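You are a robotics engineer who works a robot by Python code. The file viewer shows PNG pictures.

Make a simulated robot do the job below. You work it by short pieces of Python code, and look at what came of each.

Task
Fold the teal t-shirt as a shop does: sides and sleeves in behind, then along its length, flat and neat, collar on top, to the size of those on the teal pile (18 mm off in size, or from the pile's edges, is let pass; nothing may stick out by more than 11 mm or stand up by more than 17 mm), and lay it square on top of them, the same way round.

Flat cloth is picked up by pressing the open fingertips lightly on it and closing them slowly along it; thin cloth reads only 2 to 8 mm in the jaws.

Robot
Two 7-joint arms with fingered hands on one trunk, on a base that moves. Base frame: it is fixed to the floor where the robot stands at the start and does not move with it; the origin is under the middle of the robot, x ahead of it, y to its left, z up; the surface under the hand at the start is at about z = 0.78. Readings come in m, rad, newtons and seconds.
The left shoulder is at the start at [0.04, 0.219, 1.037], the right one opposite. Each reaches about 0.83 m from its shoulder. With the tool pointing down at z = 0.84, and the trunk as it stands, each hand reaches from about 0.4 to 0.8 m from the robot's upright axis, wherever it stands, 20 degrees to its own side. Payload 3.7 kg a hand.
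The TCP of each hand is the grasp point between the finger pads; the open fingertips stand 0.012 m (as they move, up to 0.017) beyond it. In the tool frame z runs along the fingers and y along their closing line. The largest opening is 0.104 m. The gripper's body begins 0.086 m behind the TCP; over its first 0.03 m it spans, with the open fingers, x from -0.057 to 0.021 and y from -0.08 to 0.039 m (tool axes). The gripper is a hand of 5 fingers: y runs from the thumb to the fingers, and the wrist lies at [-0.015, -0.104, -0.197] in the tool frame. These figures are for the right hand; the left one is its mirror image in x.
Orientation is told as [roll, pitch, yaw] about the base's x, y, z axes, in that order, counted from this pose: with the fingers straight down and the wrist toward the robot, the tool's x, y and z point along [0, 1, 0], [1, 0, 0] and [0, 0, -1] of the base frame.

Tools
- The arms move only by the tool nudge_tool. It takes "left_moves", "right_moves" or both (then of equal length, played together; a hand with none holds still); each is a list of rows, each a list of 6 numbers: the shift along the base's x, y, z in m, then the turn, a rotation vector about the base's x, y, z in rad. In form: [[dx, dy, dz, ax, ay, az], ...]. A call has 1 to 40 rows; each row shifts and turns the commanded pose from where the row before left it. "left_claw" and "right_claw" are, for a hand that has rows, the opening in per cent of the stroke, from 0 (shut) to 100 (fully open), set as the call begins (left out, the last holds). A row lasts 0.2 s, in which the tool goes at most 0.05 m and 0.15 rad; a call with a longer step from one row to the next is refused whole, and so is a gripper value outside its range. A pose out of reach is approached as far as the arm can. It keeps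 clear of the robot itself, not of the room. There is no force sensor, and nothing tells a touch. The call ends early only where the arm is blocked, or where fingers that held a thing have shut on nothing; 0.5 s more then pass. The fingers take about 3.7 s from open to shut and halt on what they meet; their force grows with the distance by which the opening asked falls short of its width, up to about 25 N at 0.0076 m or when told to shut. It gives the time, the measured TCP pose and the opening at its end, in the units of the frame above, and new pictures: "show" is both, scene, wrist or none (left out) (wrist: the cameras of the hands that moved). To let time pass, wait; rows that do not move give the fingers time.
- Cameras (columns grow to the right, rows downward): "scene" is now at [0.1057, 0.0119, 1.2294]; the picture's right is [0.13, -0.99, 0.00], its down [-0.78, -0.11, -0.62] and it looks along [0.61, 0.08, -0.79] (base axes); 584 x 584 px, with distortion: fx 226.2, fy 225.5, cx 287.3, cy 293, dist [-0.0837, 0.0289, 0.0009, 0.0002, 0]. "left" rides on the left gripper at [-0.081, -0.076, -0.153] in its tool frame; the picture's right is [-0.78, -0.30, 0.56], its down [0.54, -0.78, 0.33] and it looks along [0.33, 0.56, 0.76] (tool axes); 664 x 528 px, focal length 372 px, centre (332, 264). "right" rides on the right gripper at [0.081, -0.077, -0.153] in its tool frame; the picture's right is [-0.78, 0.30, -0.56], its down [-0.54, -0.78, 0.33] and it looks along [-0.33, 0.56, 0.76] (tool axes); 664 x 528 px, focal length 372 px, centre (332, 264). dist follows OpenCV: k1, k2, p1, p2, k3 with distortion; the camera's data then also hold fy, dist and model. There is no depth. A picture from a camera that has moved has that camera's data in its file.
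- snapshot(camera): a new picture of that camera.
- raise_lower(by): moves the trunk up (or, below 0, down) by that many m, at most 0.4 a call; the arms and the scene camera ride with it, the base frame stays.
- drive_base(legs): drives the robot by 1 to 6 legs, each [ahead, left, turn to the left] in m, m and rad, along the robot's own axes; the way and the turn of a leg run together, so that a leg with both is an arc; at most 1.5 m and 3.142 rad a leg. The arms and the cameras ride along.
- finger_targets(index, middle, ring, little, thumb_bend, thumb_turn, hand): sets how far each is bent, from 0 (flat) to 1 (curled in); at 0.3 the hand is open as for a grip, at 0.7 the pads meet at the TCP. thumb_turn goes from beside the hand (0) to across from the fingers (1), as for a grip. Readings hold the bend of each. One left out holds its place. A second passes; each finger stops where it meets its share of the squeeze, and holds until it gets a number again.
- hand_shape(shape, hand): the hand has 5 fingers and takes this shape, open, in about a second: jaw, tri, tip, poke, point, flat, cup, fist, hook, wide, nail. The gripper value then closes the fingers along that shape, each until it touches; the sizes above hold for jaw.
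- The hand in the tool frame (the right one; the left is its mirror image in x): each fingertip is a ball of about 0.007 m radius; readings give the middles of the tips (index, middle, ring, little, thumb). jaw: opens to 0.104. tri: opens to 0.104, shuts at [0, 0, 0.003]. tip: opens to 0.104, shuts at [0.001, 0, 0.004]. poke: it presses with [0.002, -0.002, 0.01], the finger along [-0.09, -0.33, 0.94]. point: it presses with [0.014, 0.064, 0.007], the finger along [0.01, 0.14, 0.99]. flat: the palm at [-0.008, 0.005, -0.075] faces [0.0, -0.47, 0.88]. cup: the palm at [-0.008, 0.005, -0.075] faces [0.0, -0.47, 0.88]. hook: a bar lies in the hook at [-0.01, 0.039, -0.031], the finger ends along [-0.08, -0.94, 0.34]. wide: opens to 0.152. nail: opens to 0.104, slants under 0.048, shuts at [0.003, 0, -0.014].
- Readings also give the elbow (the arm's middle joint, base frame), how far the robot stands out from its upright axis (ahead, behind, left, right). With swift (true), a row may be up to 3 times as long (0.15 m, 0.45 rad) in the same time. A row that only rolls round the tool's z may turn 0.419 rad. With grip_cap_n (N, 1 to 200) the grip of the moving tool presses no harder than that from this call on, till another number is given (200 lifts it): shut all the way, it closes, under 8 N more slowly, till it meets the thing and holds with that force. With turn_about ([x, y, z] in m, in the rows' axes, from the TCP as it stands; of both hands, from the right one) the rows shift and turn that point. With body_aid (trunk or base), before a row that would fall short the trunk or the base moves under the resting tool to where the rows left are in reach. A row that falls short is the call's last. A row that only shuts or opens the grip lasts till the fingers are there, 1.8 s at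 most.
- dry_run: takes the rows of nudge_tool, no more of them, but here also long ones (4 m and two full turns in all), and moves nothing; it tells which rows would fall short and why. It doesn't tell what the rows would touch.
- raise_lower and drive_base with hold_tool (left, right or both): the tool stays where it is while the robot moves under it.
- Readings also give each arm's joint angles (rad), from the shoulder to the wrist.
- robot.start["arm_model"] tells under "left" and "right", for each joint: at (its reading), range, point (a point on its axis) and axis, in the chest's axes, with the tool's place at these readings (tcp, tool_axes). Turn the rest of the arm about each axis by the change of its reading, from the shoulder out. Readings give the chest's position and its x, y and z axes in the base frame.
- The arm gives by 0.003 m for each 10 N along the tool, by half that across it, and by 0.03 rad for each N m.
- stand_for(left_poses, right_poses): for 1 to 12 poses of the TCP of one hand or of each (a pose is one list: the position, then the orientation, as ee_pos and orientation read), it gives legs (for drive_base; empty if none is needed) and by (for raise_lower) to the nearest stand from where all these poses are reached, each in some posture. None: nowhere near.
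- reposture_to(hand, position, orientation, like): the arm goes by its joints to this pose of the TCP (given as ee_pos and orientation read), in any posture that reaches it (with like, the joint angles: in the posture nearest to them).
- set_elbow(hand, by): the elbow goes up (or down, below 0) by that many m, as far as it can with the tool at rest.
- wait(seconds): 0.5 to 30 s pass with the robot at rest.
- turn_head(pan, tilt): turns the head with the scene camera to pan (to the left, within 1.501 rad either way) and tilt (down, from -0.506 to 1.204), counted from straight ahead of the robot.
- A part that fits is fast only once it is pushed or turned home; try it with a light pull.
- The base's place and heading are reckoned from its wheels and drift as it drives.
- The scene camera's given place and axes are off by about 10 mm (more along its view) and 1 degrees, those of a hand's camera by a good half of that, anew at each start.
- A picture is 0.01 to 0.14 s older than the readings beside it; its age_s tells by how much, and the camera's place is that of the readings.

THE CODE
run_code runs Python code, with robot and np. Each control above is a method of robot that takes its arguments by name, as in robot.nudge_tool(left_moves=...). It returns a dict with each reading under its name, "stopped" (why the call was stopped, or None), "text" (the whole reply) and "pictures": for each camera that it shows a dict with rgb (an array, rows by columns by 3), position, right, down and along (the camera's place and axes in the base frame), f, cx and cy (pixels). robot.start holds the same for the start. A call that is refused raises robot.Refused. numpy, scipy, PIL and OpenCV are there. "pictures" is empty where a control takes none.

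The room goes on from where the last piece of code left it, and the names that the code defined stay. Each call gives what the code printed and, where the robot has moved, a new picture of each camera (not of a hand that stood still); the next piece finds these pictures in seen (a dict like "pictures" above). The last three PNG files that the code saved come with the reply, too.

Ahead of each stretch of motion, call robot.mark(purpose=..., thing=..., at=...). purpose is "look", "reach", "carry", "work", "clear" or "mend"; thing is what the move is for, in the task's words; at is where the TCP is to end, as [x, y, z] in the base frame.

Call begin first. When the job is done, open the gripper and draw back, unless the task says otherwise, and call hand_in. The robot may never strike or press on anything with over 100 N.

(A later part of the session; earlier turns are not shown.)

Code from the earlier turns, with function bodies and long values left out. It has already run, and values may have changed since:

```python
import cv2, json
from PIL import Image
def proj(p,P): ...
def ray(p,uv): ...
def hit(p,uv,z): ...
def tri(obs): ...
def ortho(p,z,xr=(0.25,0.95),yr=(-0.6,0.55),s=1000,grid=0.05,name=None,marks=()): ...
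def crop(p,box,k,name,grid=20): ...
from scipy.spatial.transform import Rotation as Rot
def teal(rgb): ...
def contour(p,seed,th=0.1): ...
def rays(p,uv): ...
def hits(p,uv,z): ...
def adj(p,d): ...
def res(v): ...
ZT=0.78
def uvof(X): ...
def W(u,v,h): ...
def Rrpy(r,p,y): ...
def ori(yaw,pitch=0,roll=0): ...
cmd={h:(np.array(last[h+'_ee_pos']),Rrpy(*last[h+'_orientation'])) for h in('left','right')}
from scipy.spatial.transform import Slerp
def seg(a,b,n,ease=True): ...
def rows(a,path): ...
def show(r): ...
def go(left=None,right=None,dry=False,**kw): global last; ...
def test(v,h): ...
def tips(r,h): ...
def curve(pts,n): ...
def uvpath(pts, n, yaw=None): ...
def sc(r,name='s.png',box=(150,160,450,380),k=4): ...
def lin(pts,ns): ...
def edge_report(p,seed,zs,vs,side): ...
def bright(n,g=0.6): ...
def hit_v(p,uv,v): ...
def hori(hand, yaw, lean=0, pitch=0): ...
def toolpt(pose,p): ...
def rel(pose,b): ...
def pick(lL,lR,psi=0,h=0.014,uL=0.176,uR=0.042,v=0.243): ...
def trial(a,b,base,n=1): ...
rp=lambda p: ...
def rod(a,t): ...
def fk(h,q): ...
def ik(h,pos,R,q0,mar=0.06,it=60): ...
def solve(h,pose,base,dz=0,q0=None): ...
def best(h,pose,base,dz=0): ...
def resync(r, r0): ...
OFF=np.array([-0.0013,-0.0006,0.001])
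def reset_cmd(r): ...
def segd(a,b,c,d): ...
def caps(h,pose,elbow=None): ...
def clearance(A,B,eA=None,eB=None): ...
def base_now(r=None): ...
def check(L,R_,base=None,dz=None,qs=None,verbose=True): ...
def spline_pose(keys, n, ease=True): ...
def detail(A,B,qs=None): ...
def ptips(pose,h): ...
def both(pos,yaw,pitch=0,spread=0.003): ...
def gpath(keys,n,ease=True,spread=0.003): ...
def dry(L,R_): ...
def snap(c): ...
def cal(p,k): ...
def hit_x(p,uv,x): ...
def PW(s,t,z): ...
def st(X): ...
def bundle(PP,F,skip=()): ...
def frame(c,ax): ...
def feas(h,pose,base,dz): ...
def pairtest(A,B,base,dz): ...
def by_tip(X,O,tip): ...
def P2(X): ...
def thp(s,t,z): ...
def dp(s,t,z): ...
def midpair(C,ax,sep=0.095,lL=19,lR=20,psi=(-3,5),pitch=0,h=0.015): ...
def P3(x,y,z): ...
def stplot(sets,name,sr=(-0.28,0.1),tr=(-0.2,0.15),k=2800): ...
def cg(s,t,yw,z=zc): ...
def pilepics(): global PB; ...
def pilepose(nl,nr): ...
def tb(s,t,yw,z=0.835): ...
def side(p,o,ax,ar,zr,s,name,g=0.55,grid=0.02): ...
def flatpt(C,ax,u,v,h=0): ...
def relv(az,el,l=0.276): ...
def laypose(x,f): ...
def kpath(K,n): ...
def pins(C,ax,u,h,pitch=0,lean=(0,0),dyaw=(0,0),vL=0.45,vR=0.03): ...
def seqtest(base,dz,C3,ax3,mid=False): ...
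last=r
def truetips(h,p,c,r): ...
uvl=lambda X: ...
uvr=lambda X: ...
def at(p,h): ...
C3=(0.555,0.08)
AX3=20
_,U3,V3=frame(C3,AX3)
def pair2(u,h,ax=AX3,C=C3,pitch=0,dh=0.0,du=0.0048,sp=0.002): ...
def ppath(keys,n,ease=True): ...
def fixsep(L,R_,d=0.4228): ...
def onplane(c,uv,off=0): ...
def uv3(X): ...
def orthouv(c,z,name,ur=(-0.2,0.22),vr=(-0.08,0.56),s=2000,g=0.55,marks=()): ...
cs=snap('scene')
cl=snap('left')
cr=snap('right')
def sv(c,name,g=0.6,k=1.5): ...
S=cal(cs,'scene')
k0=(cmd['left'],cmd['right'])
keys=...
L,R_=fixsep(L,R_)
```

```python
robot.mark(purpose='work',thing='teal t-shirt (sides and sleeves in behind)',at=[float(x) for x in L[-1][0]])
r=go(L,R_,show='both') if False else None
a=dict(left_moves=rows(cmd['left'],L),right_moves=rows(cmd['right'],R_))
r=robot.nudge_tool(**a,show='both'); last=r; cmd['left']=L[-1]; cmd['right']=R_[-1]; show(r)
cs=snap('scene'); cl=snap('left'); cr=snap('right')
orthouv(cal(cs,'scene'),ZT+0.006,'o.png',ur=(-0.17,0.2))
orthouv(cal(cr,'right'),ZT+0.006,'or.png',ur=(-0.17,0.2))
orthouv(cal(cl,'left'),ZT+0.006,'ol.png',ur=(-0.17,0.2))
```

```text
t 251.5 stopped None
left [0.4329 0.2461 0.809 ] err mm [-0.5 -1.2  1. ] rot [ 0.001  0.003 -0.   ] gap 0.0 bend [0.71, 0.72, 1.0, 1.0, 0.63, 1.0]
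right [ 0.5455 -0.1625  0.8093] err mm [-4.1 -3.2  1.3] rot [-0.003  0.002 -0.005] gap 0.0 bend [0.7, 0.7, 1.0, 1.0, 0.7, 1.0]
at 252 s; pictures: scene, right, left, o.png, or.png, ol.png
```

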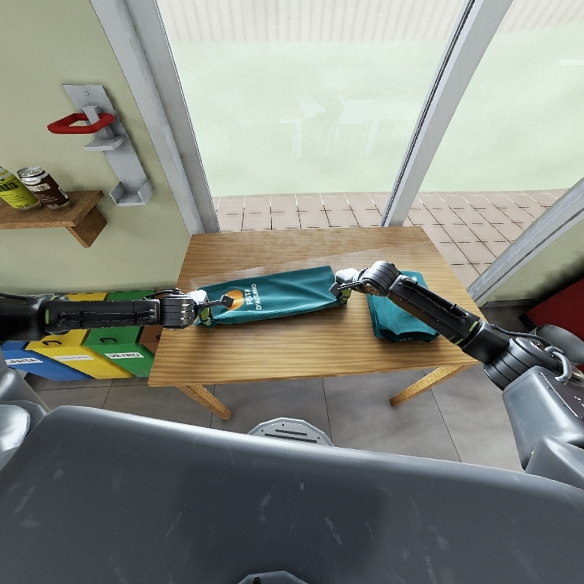

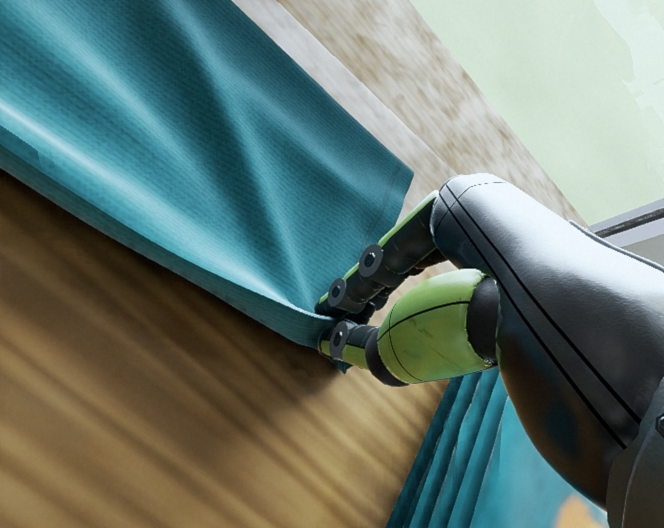

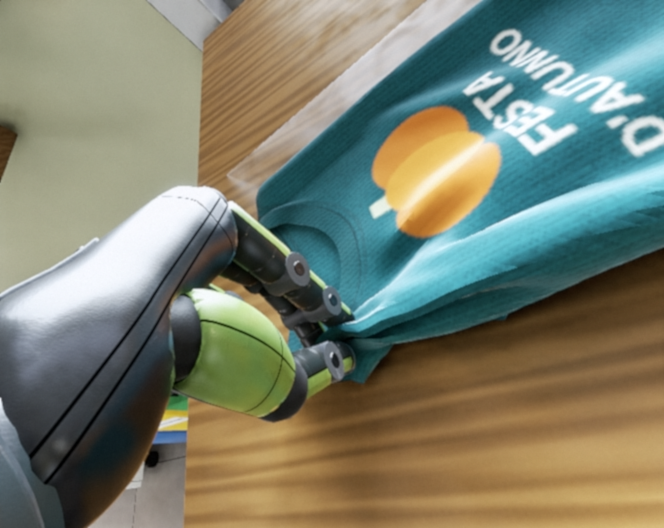

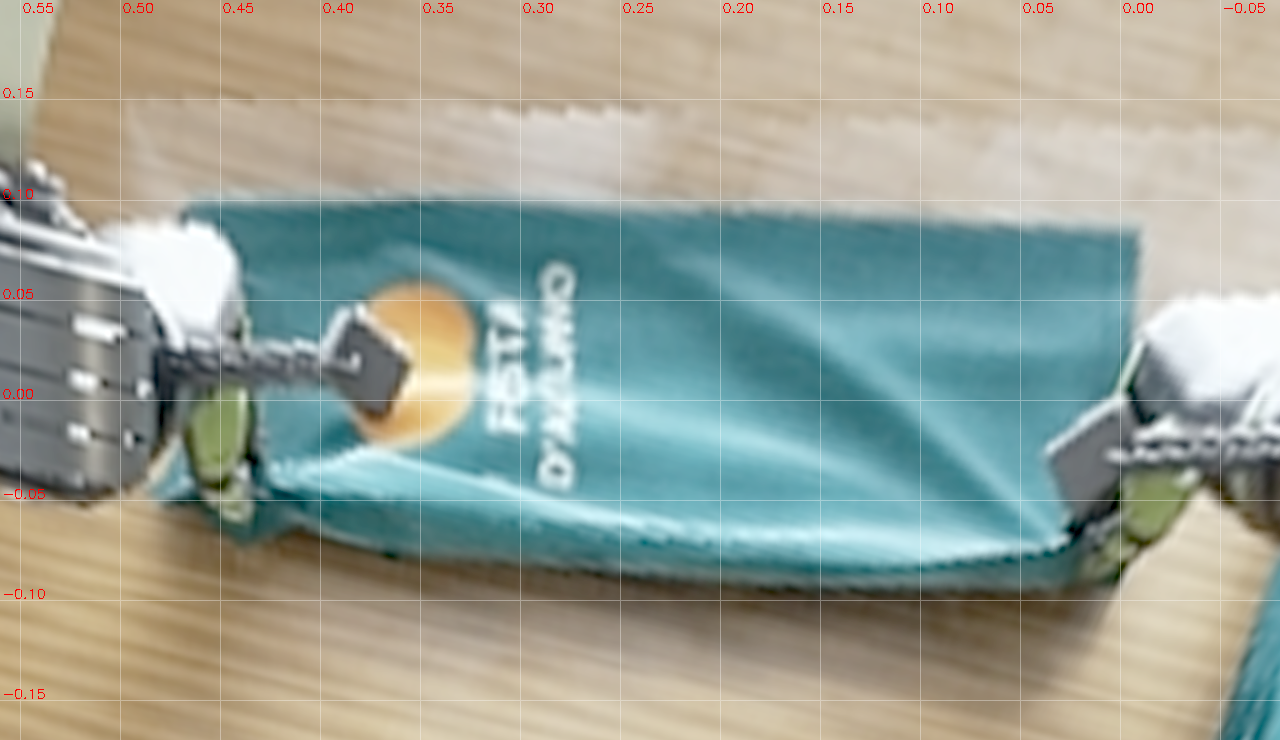

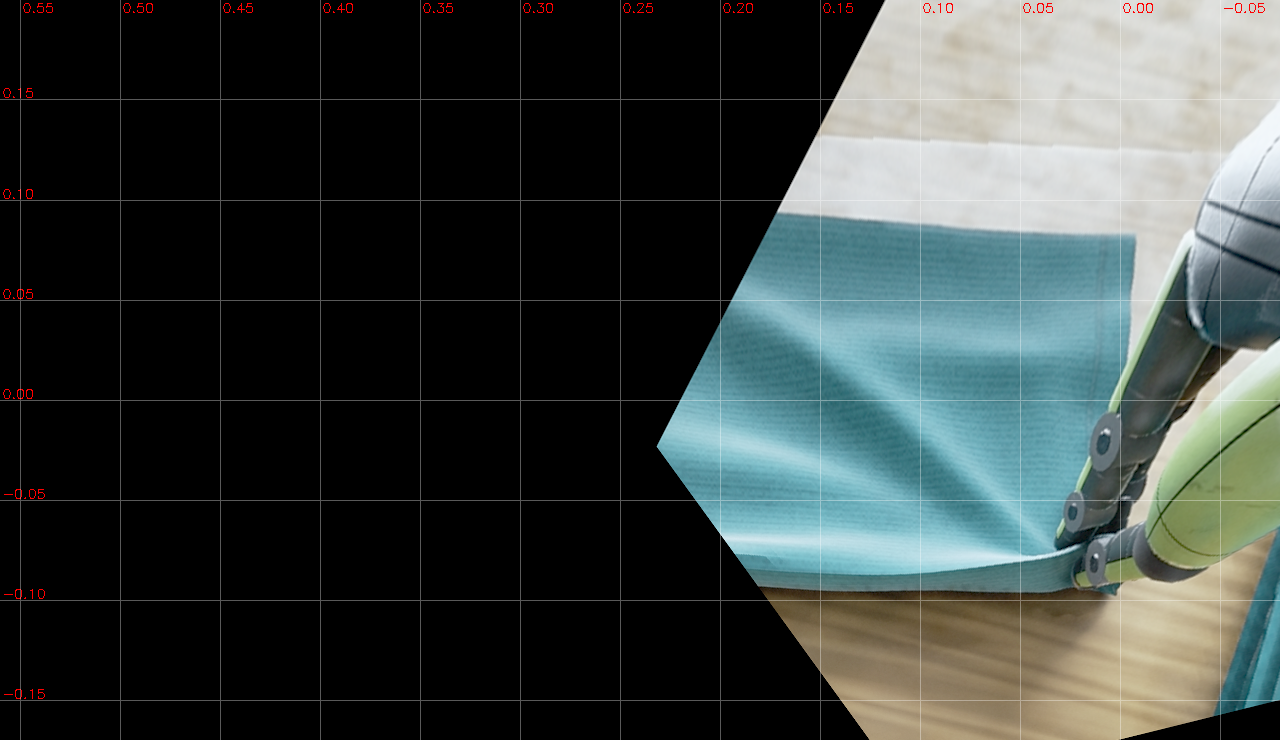

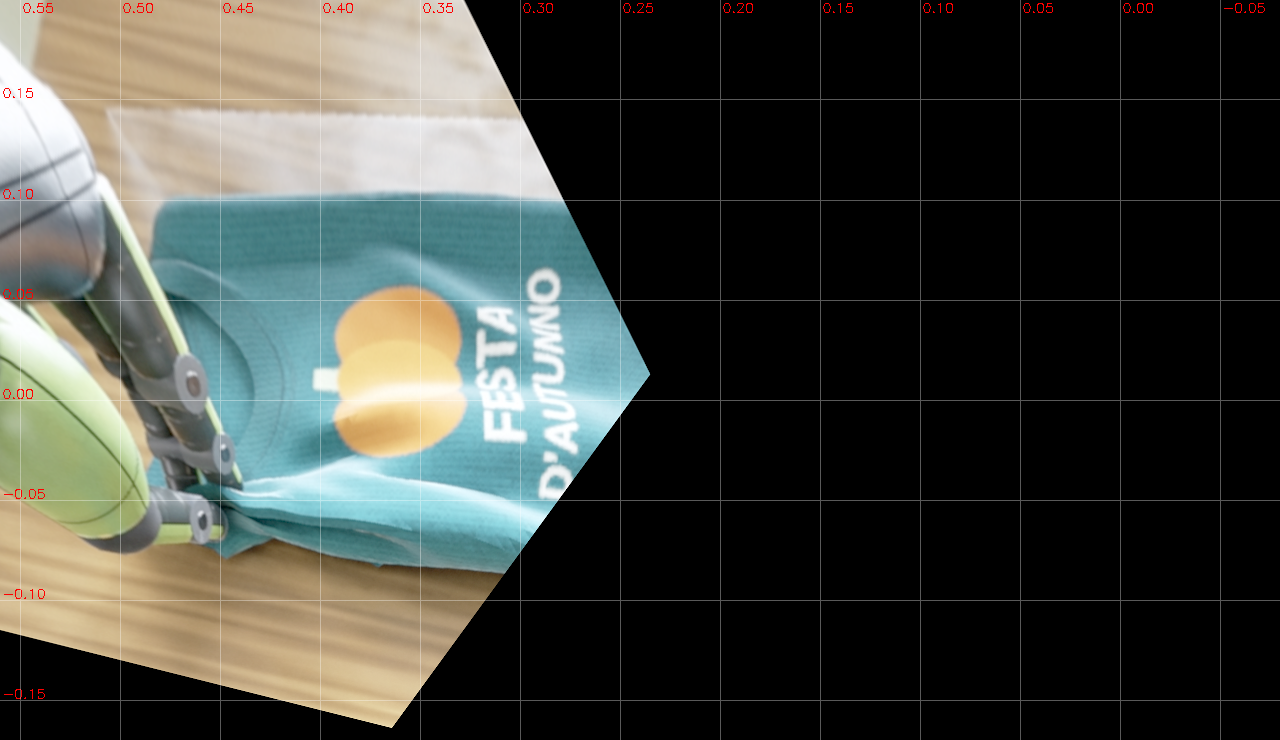

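```python
crop(cr,(200,130,460,400),4,'a.png'); bright('a.png',0.55)
crop(cl,(230,170,560,420),4,'b.png'); bright('b.png',0.55)
crop(cs,(170,245,370,345),6,'c.png'); bright('c.png',0.6)
for h in('left','right'): print(h,uv3(last[h+'_ee_pos']))
```

```text
left [-0.05792692  0.4453436 ]
right [-0.09186696  0.02287373]
at 252 s; pictures: a.png, b.png, c.png
```

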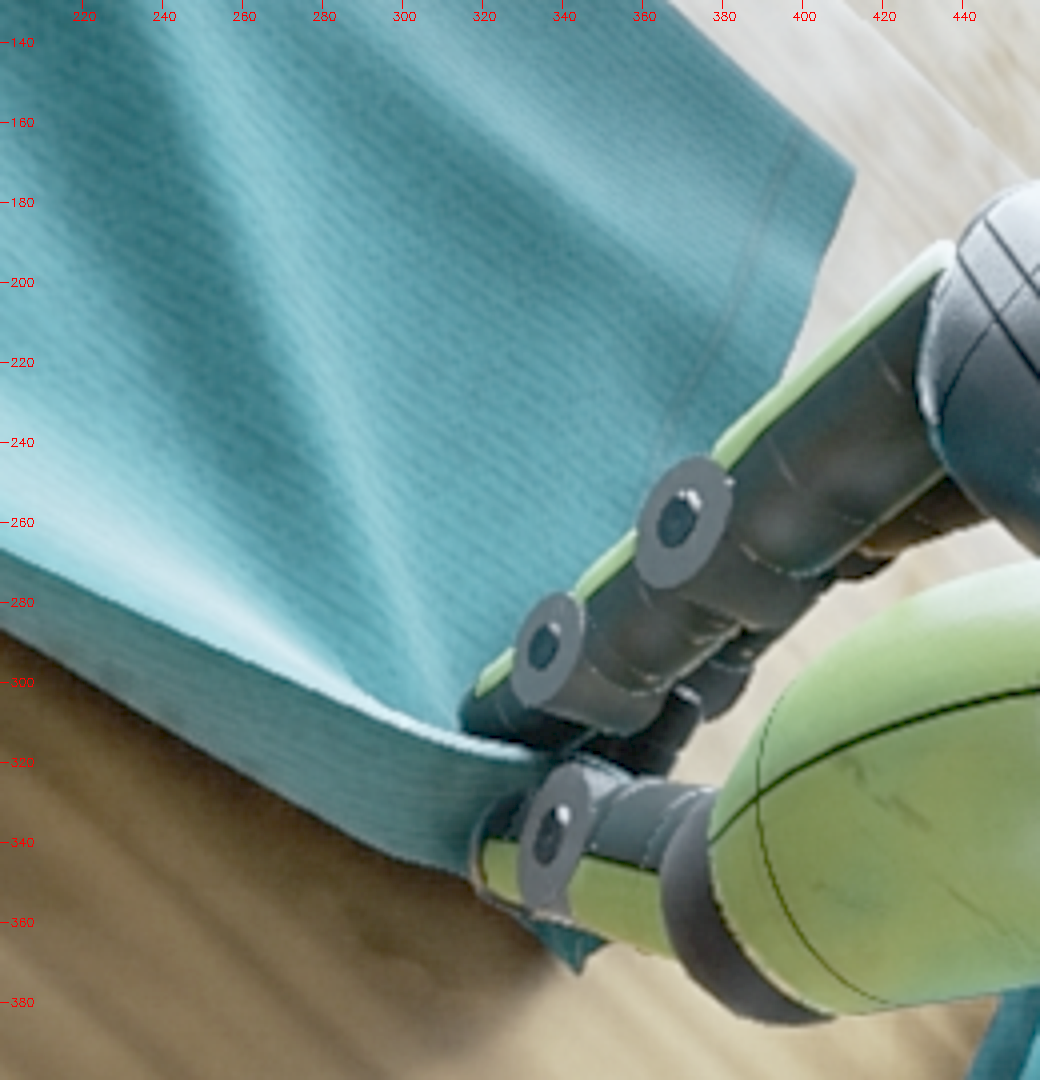

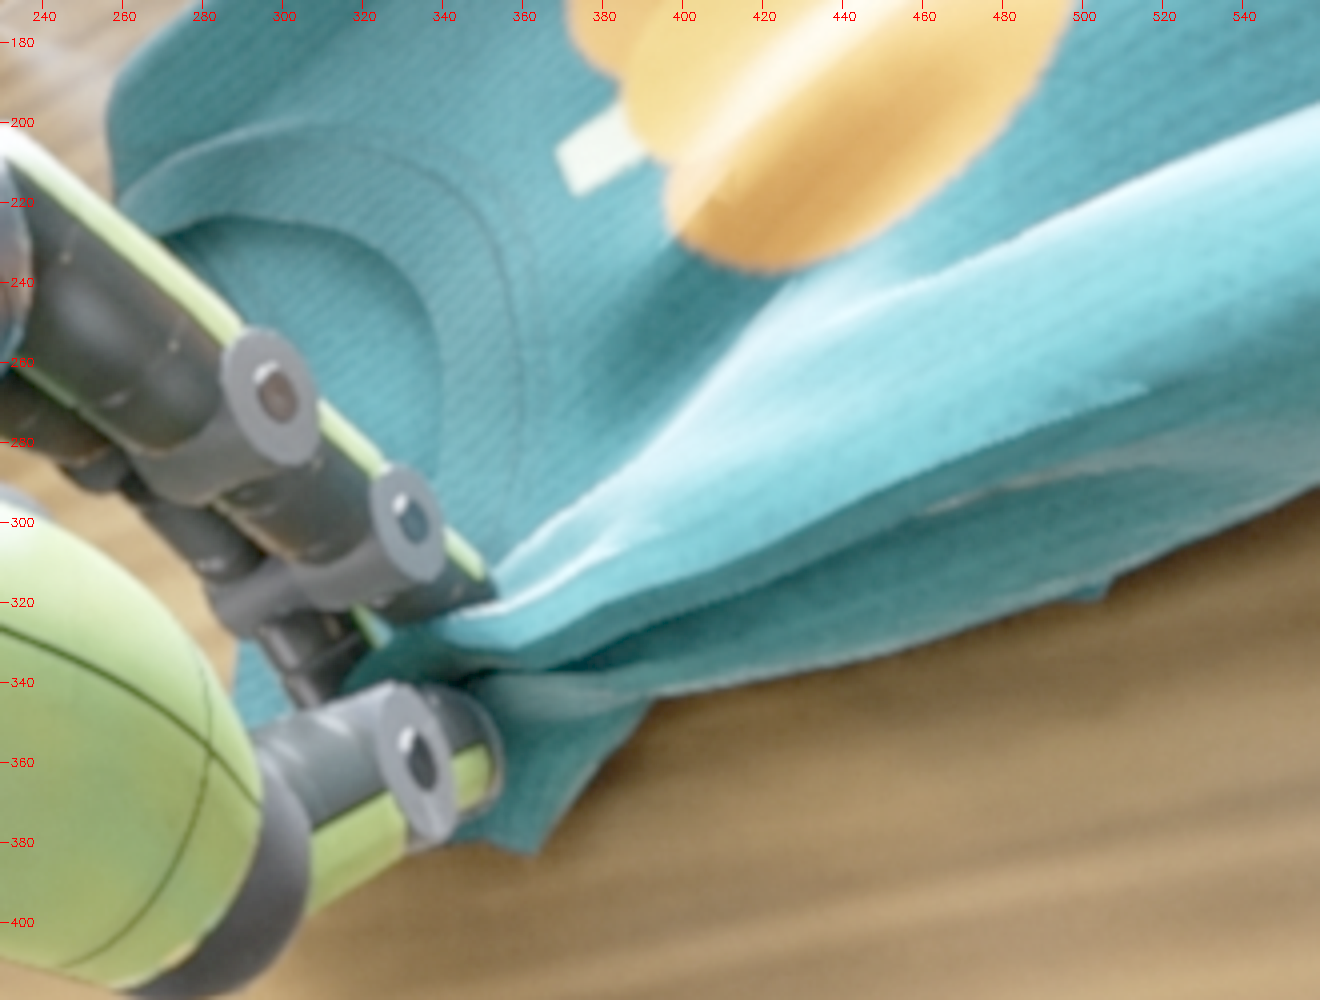

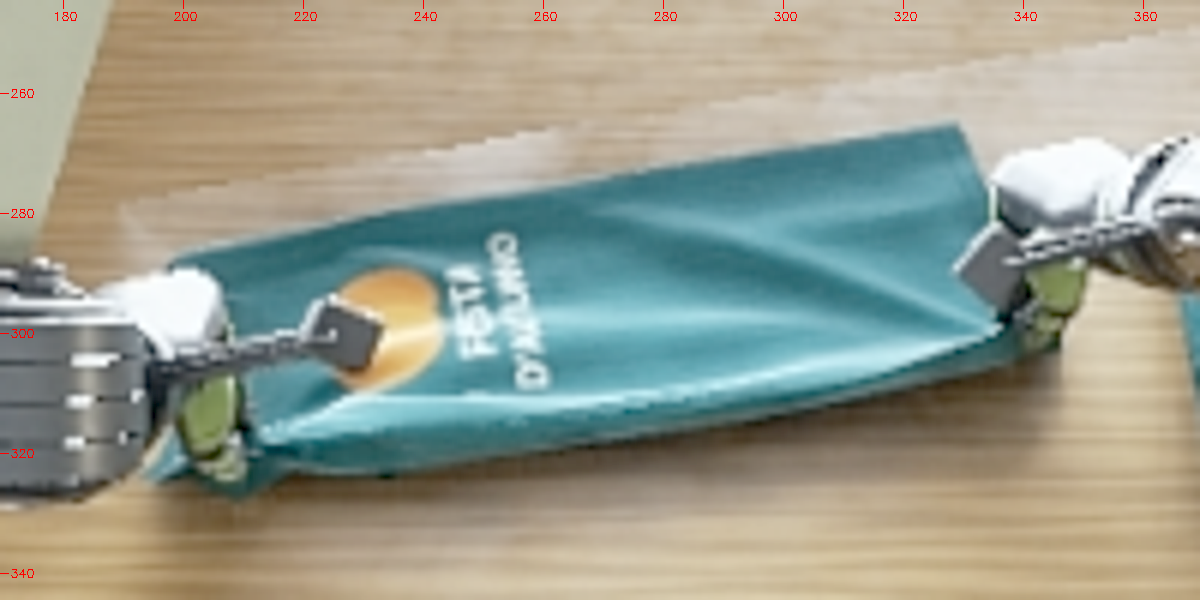

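```python
def off(p,du,dz,dv=0): return (p[0]+du*U3+dv*V3+np.array([0,0,dz]),p[1])
k0=(cmd['left'],cmd['right'])
keys=[k0]+[(off(k0[0],a,z),off(k0[1],a,z)) for a,z in[(-0.006,-0.005),(-0.018,-0.002),(-0.024,0.015)]]
T=[0,2,6,9]
L=spline_pose([(t,k[0]) for t,k in zip(T,keys)],9,ease=False); R_=spline_pose([(t,k[1]) for t,k in zip(T,keys)],9,ease=False)
L2=spline_pose([(0,L[-1]),(1,off(k0[0],-0.03,0.12))],7); R2=spline_pose([(0,R_[-1]),(1,off(k0[1],-0.03,0.12))],7)
L=L+L2; R_=R_+R2
print(dry(L,R_))
robot.mark(purpose='clear',thing='teal t-shirt',at=[float(x) for x in L[-1][0]])
r=go(L,R_,left_claw=58,right_claw=58)
cs=snap('scene'); cl=snap('left'); cr=snap('right')
orthouv(cal(cs,'scene'),ZT+0.006,'o.png',ur=(-0.17,0.2))
orthouv(cal(cr,'right'),ZT+0.006,'or.png',ur=(-0.17,0.2))
orthouv(cal(cl,'left'),ZT+0.006,'ol.png',ur=(-0.17,0.2))
```

```text
every row is in reach
t 255.3 stopped None
left [0.4045 0.2354 0.9292] err mm [-0.7 -1.6  1.2] rot [ 0.001  0.003 -0.002] gap 0.0592 bend [0.47, 0.47, 0.95, 0.96, 0.49, 1.0]
right [ 0.5169 -0.1725  0.9296] err mm [-4.5 -3.   1.6] rot [-0.003  0.001 -0.003] gap 0.0604 bend [0.47, 0.47, 0.95, 0.96, 0.47, 1.0]
at 255 s; pictures: scene, right, left, o.png, or.png, ol.png
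```

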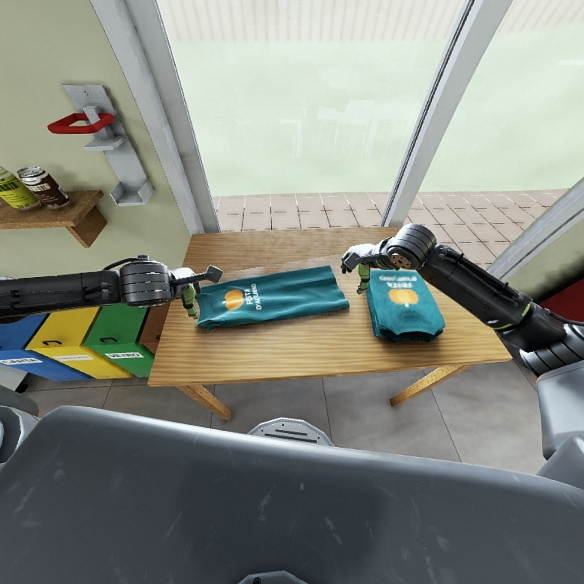

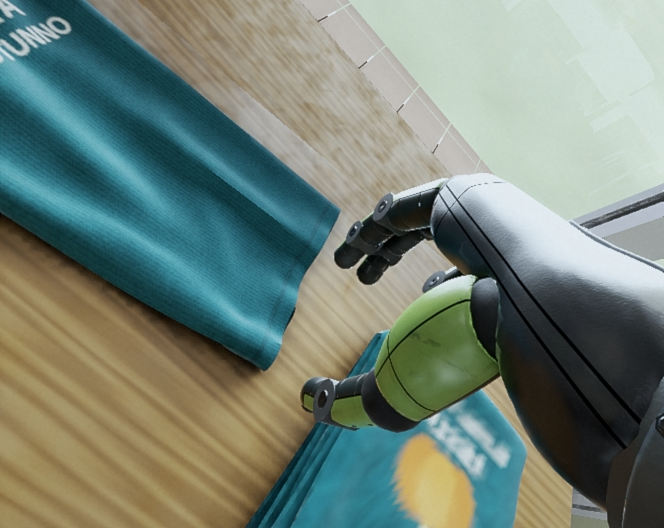

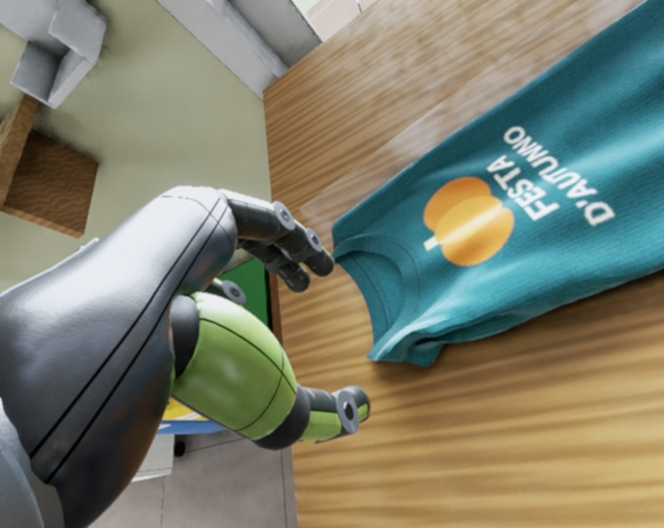

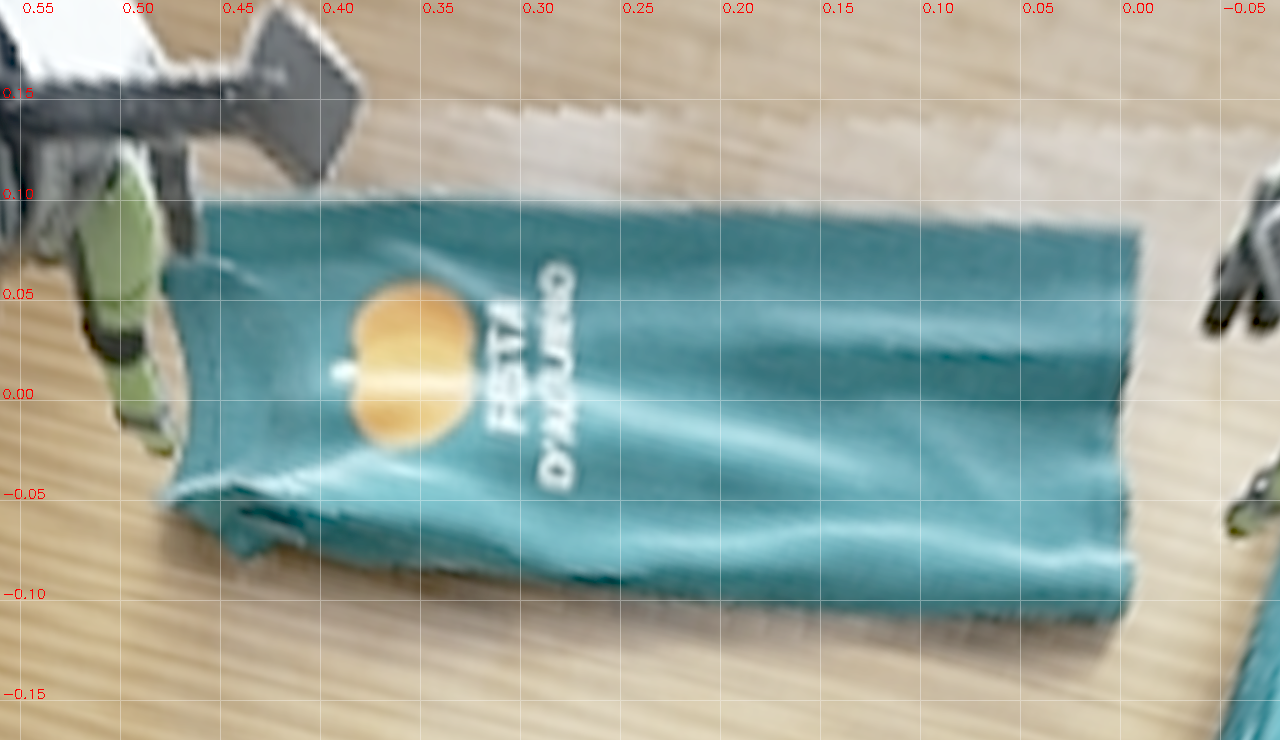

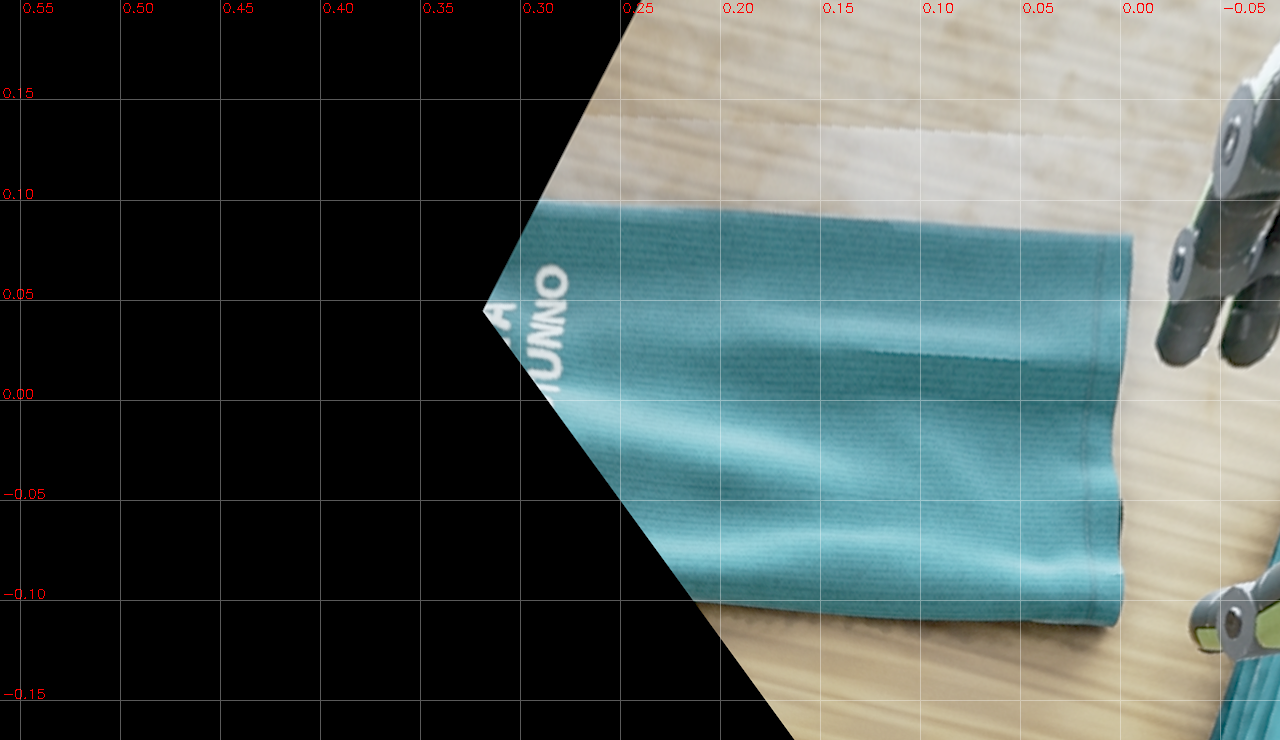

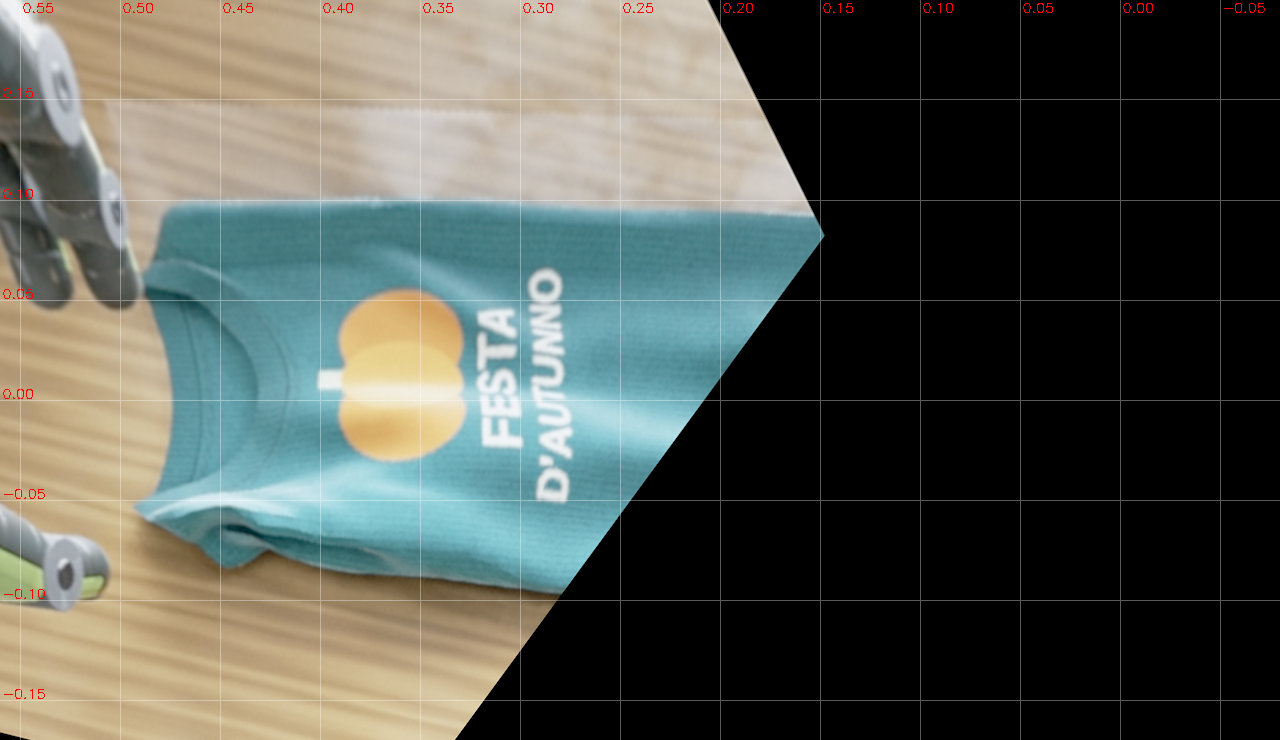

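```python
crop(cl,(340,270,560,400),6,'a.png'); bright('a.png',0.5)
crop(cs,(185,290,275,340),12,'b.png'); bright('b.png',0.5)
crop(cr,(180,190,360,390),5,'c.png'); bright('c.png',0.5)
```

```text
at 255 s; pictures: a.png, b.png, c.png
```

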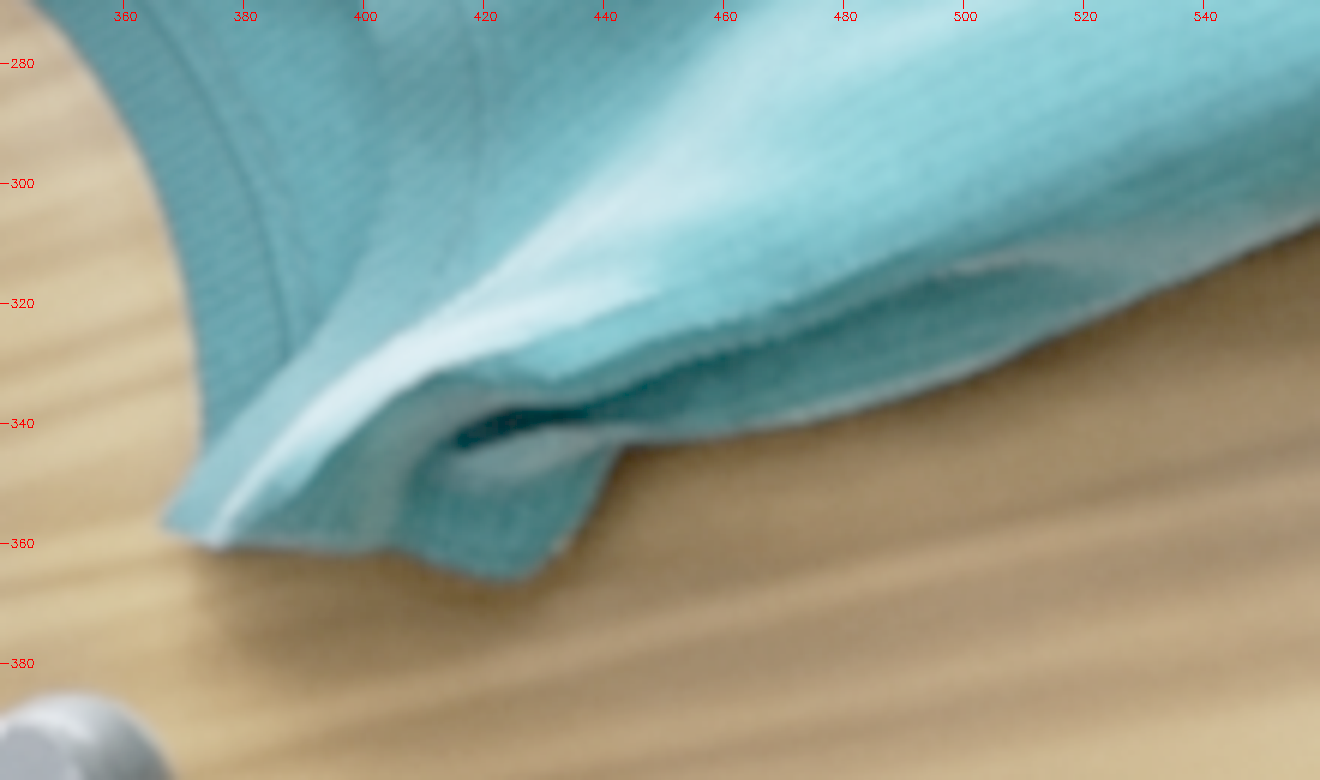

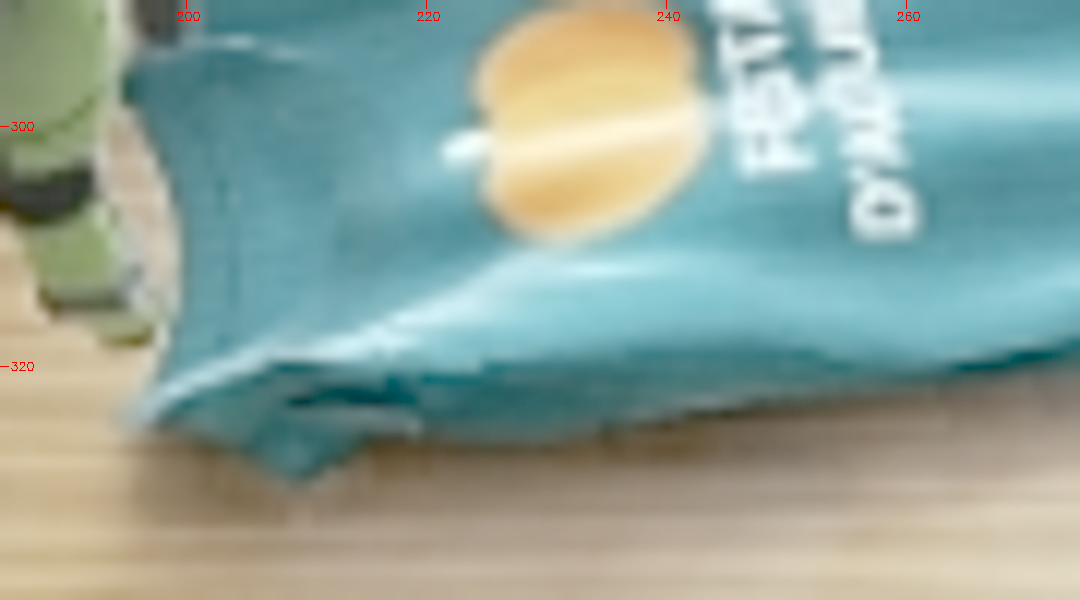

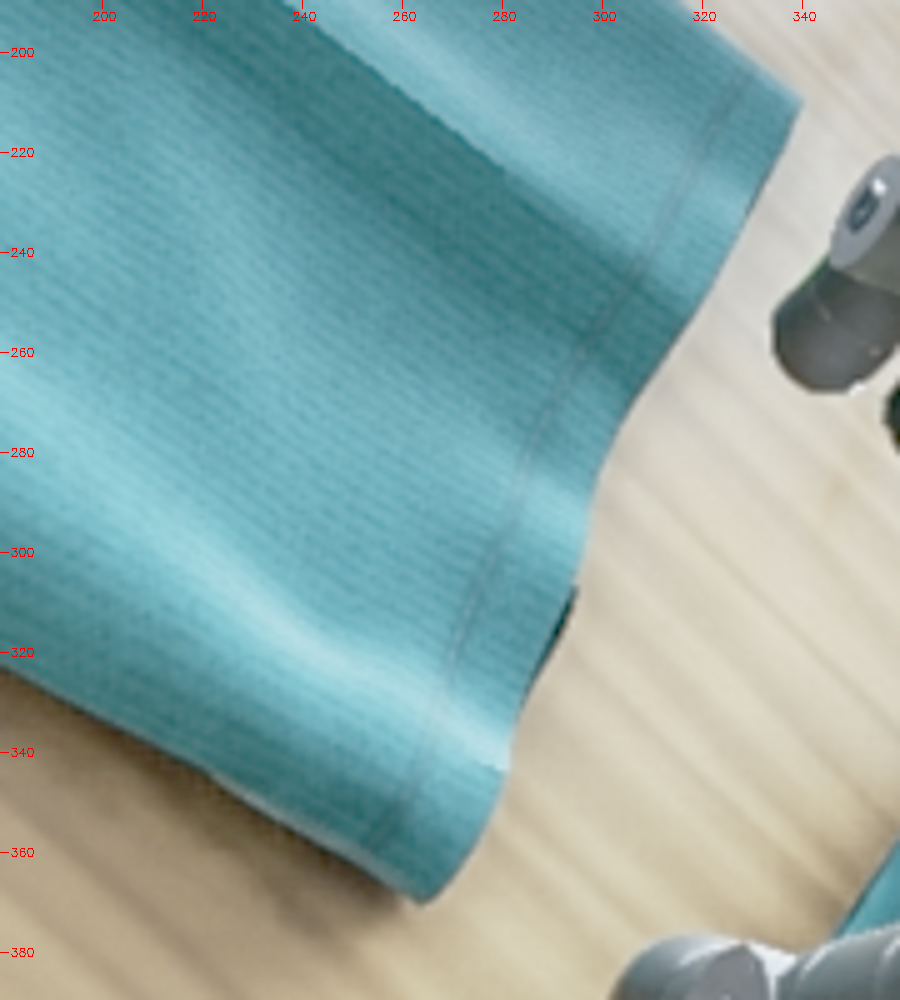

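```python
def edges_uv(c,z=ZT+0.005,vs=(0.02,0.08,0.14,0.2,0.235,0.28,0.34,0.4,0.45)):
    out=[]
    for v in vs:
        us=np.arange(-0.14,0.14,0.0005); P=np.r_[C3,z]+us[:,None]*U3+(v-0.2475)*V3
        q=proj(c,P).astype(np.float32); H,W=c['rgb'].shape[:2]
        ok=(q[:,0]>1)&(q[:,0]<W-2)&(q[:,1]>1)&(q[:,1]<H-2)
        px=cv2.remap(np.ascontiguousarray(c['rgb']),q[None,:,0],q[None,:,1],cv2.INTER_LINEAR)[0].astype(float)
        t=((px[:,2]-px[:,0])>8)&((px[:,1]-px[:,0])>12)&ok
        if t.any():
            i=np.where(t)[0]; out.append((v,round(us[i[0]],4) if ok[max(i[0]-3,0)] else None,round(us[i[-1]],4) if ok[min(i[-1]+3,len(us)-1)] else None))
    return out
for k,c in(('scene',cs),('left',cl),('right',cr)): print(k,[(a,b and float(b),d and float(d)) for a,b,d in edges_uv(cal(c,k))])
```

```text
scene [(0.02, -0.1085, 0.091), (0.08, -0.1075, 0.092), (0.14, -0.1055, 0.0955), (0.2, -0.1005, 0.097), (0.235, -0.0965, 0.099), (0.28, -0.0905, 0.1025), (0.34, -0.082, 0.1045), (0.4, -0.0735, 0.105), (0.45, -0.0675, 0.103)]
left [(0.2, None, 0.0955), (0.235, None, 0.0965), (0.28, None, 0.0985), (0.34, -0.0875, 0.1015), (0.4, -0.0825, 0.101), (0.45, -0.0815, 0.1005)]
right [(0.02, -0.111, 0.0855), (0.08, -0.1095, 0.089), (0.14, -0.1065, 0.093), (0.2, -0.101, 0.0965), (0.235, None, 0.0985), (0.28, None, 0.101)]
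at 255 s; pictures: none, as the robot has not moved
```

```python
AX4=16.7
C4=(np.r_[C3,0]+0.0*U3+(0.232-0.2475)*V3)[:2]; print(C4)
base,dz=base_now(); print(base,dz)
import itertools
res=[]
for b in [base,(0.008,-0.021,-12),(0.05,-0.021,-12),(0.07,-0.05,-10),(0.05,-0.021,-3)]:
  for d in (0.145,0.09,0.05,0.0):
    for pit in (0,-8,8):
        A,B=midpair(C4,AX4,sep=0.098,pitch=pit)
        print(np.round(b,3),d,pit,pairtest(A,B,b,d))
```

```text
[0.56030131 0.06543476]
(0.0087, -0.0217, np.float64(-2.8647889756541165)) 0.14529999999999998
[ 0.009 -0.022 -2.865] 0.145 0 (18, 0, 19)
[ 0.009 -0.022 -2.865] 0.145 -8 (19, 1, 16)
[ 0.009 -0.022 -2.865] 0.145 8 (20, 0, 15)
[ 0.009 -0.022 -2.865] 0.09 0 (7, 0, 14)
[ 0.009 -0.022 -2.865] 0.09 -8 (6, 0, 10)
[ 0.009 -0.022 -2.865] 0.09 8 (9, 0, 15)
[ 0.009 -0.022 -2.865] 0.05 0 (0, 0, 11)
[ 0.009 -0.022 -2.865] 0.05 -8 (0, 0, 9)
[ 0.009 -0.022 -2.865] 0.05 8 (3, 0, 15)
[ 0.009 -0.022 -2.865] 0.0 0 (0, 0, 18)
[ 0.009 -0.022 -2.865] 0.0 -8 (0, 0, 17)
[ 0.009 -0.022 -2.865] 0.0 8 (0, 0, 15)
[ 8.0e-03 -2.1e-02 -1.2e+01] 0.145 0 (0, 21, 19)
[ 8.0e-03 -2.1e-02 -1.2e+01] 0.145 -8 (0, 45, 22)
[ 8.0e-03 -2.1e-02 -1.2e+01] 0.145 8 (0, 7, 15)
[ 8.0e-03 -2.1e-02 -1.2e+01] 0.09 0 (0, 17, 19)
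[ 8.0e-03 -2.1e-02 -1.2e+01] 0.09 -8 (0, 37, 22)
[ 8.0e-03 -2.1e-02 -1.2e+01] 0.09 8 (0, 2, 15)
[ 8.0e-03 -2.1e-02 -1.2e+01] 0.05 0 (0, 15, 19)
[ 8.0e-03 -2.1e-02 -1.2e+01] 0.05 -8 (0, 34, 22)
[ 8.0e-03 -2.1e-02 -1.2e+01] 0.05 8 (0, 0, 15)
[ 8.0e-03 -2.1e-02 -1.2e+01] 0.0 0 (0, 14, 19)
[ 8.0e-03 -2.1e-02 -1.2e+01] 0.0 -8 (0, 29, 22)
[ 8.0e-03 -2.1e-02 -1.2e+01] 0.0 8 (0, 0, 15)
[  0.05   -0.021 -12.   ] 0.145 0 (0, 10, 19)
[  0.05   -0.021 -12.   ] 0.145 -8 (0, 28, 22)
[  0.05   -0.021 -12.   ] 0.145 8 (0, 0, 15)
[  0.05   -0.021 -12.   ] 0.09 0 (0, 7, 19)
[  0.05   -0.021 -12.   ] 0.09 -8 (0, 23, 22)
[  0.05   -0.021 -12.   ] 0.09 8 (0, 0, 15)
[  0.05   -0.021 -12.   ] 0.05 0 (0, 7, 19)
[  0.05   -0.021 -12.   ] 0.05 -8 (0, 25, 22)
[  0.05   -0.021 -12.   ] 0.05 8 (0, 0, 15)
[  0.05   -0.021 -12.   ] 0.0 0 (0, 7, 19)
[  0.05   -0.021 -12.   ] 0.0 -8 (0, 26, 22)
[  0.05   -0.021 -12.   ] 0.0 8 (0, 0, 15)
[  0.07  -0.05 -10.  ] 0.145 0 (0, 19, 19)
[  0.07  -0.05 -10.  ] 0.145 -8 (0, 41, 22)
[  0.07  -0.05 -10.  ] 0.145 8 (0, 3, 15)
[  0.07  -0.05 -10.  ] 0.09 0 (0, 17, 19)
[  0.07  -0.05 -10.  ] 0.09 -8 (0, 36, 22)
[  0.07  -0.05 -10.  ] 0.09 8 (0, 1, 15)
[  0.07  -0.05 -10.  ] 0.05 0 (0, 18, 19)
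[  0.07  -0.05 -10.  ] 0.05 -8 (0, 38, 22)
[  0.07  -0.05 -10.  ] 0.05 8 (0, 1, 15)
[  0.07  -0.05 -10.  ] 0.0 0 (0, 20, 19)
[  0.07  -0.05 -10.  ] 0.0 -8 (0, 39, 22)
[  0.07  -0.05 -10.  ] 0.0 8 (0, 1, 15)
[ 0.05  -0.021 -3.   ] 0.145 0 (0, 0, 19)
[ 0.05  -0.021 -3.   ] 0.145 -8 (0, 0, 22)
[ 0.05  -0.021 -3.   ] 0.145 8 (0, 0, 15)
[ 0.05  -0.021 -3.   ] 0.09 0 (0, 0, 19)
[ 0.05  -0.021 -3.   ] 0.09 -8 (0, 0, 22)
[ 0.05  -0.021 -3.   ] 0.09 8 (0, 0, 15)
[ 0.05  -0.021 -3.   ] 0.05 0 (0, 0, 19)
[ 0.05  -0.021 -3.   ] 0.05 -8 (0, 0, 22)
[ 0.05  -0.021 -3.   ] 0.05 8 (0, 0, 15)
[ 0.05  -0.021 -3.   ] 0.0 0 (0, 0, 19)
[ 0.05  -0.021 -3.   ] 0.0 -8 (0, 0, 22)
[ 0.05  -0.021 -3.   ] 0.0 8 (0, 0, 15)
at 255 s; pictures: none, as the robot has not moved
```

```python
b1=(0.0087+0.055,-0.0217-0.003,-2.9); d1=0.145
sh=np.array([0.055,-0.003,0])
s0=((cmd['left'][0]+sh,cmd['left'][1]),(cmd['right'][0]+sh,cmd['right'][1]))
pre=midpair(C4,AX4,sep=0.105,h=0.06)
hi=midpair(C4,AX4,sep=0.16,h=0.13)
def mid(a,b,f,dz=0,dp=(0,0,0)):
    return (a[0]+(b[0]-a[0])*f+np.array([0,0,dz])+np.array(dp),Slerp([0,1],Rot.concatenate([a[1],b[1]]))(f))
keys=[s0,(mid(s0[0],pre[0],0.5,0.035,(0.02,0.02,0)),mid(s0[1],pre[1],0.5,0.03,(-0.015,-0.015,0))),pre]
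L,R_=ppath(keys,20)
o,q=check(L,R_,b1,d1)
G=midpair(C4,AX4,sep=0.098,h=0.015)
o,q=check([G[0]],[G[1]],b1,d1,q); print(q)
G0p=(G[0][0]+G[1][0])/2; G0R=Rot.from_euler('z',AX4-90,degrees=True)
GR={h:(G0R.inv().apply(p[0]-G0p),G0R.inv()*p[1]) for h,p in zip(('left','right'),G)}
y0=AX4-90
L,R_=gpath([(G0p,y0,0),(G0p+[0,0,0.26],y0,0)],12,spread=0); o,q=check(L,R_,b1,d1,q)
q1=dict(q)
for pit in (0,12,25):
    L,R_=gpath([(G0p+[0,0,0.26],y0,0),(np.array([0.50,0.02,1.08]),-35,pit/2),(np.array([0.44,-0.04,1.09]),5,pit)],16,spread=0); o,q=check(L,R_,b1,d1,q1)
```

```text
[(0, 0, 206), (0, 0, 195), (0, 0, 183), (0, 0, 170), (0, 0, 157), (0, 0, 144), (0, 0, 131), (0, 0, 119), (0, 0, 107), (0, 0, 94), (0, 0, 83), (0, 0, 71), (0, 0, 61), (0, 0, 51), (0, 0, 43), (0, 0, 37), (0, 0, 32), (0, 0, 28), (0, 0, 27), (0, 0, 26)]
[(0, 0, 19)]
{'left': array([ 1.16751835,  0.42657755, -1.46093681,  0.76720721,  2.11230522,
       -1.19028772, -1.08067321]), 'right': array([ 1.11280492, -0.24037862, -1.77573238,  1.24794777,  0.6300836 ,
       -1.84247219,  2.82046503])}
[(0, 0, 19), (0, 0, 19), (0, 0, 19), (0, 0, 19), (0, 0, 19), (0, 0, 19), (0, 0, 19), (0, 0, 19), (0, 0, 19), (0, 0, 19), (0, 0, 19), (0, 0, 19)]
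[(0, 0, 19), (0, 0, 19), (0, 0, 19), (0, 0, 19), (0, 0, 19), (0, 0, 19), (0, 0, 19), (0, 0, 19), (0, 0, 19), (0, 0, 19), (0, 0, 19), (0, 0, 19), (0, 0, 19), (0, 0, 19), (0, 0, 19), (0, 0, 19)]
[(0, 0, 19), (0, 0, 19), (0, 0, 19), (0, 0, 19), (0, 0, 19), (0, 0, 19), (0, 0, 19), (0, 0, 19), (0, 0, 19), (0, 0, 19), (0, 0, 19), (0, 0, 19), (0, 0, 19), (0, 0, 19), (0, 0, 19), (0, 0, 19)]
[(0, 0, 19), (0, 0, 19), (0, 0, 19), (0, 0, 19), (0, 0, 19), (0, 0, 19), (0, 0, 19), (0, 0, 19), (0, 0, 19), (0, 0, 19), (0, 0, 19), (0, 0, 19), (0, 0, 19), (0, 0, 19), (0, 0, 19), (0, 0, 19)]
at 255 s; pictures: none, as the robot has not moved
```

```python
robot.mark(purpose='reach',thing='teal t-shirt',at=[float(x) for x in G[0][0]])
r=robot.drive_base(legs=[[0.055,0,0]]); last=r; reset_cmd(r); show(r); print(base_now(), r['robot x, y, heading'])
cs=snap('scene'); cl=snap('left'); cr=snap('right')
for k,c in(('scene',cs),('left',cl),('right',cr)): print(k,[(a,b and float(b),d and float(d)) for a,b,d in edges_uv(cal(c,k))])
orthouv(cal(cs,'scene'),ZT+0.006,'o.png',ur=(-0.17,0.2))
orthouv(cal(cr,'right'),ZT+0.006,'or.png',ur=(-0.17,0.2))
orthouv(cal(cl,'left'),ZT+0.006,'ol.png',ur=(-0.17,0.2))
```

```text
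t 256.8 stopped None
left [0.4588 0.2333 0.9287] err mm [-1.3 -0.6  1. ] rot [0. 0. 0.] gap 0.0592 bend [0.47, 0.47, 0.95, 0.96, 0.49, 1.0]
right [ 0.5712 -0.1745  0.929 ] err mm [-1.3 -0.6  1. ] rot [0. 0. 0.] gap 0.0604 bend [0.47, 0.47, 0.95, 0.96, 0.47, 1.0]
((0.0634, -0.0243, np.float64(-2.6929016371148693)), 0.14539999999999997) [0.0609, -0.0277, -0.047]
scene [(0.02, -0.109, 0.089), (0.08, -0.109, 0.092), (0.14, -0.1055, 0.0945), (0.2, -0.1015, 0.097), (0.235, -0.0965, 0.098), (0.28, -0.092, 0.1), (0.34, -0.083, 0.1035), (0.4, -0.075, 0.102), (0.45, -0.069, 0.102)]
left [(0.2, None, 0.093), (0.235, None, 0.0935), (0.28, None, 0.095), (0.34, -0.0915, 0.098), (0.4, -0.0855, 0.0975), (0.45, -0.0845, 0.0965)]
right [(0.02, -0.112, 0.085), (0.08, -0.1105, 0.0885), (0.14, -0.107, 0.0925), (0.2, None, 0.0955), (0.235, None, 0.0965), (0.28, None, 0.099)]
at 257 s; pictures: scene, right, left, o.png, or.png, ol.png
```

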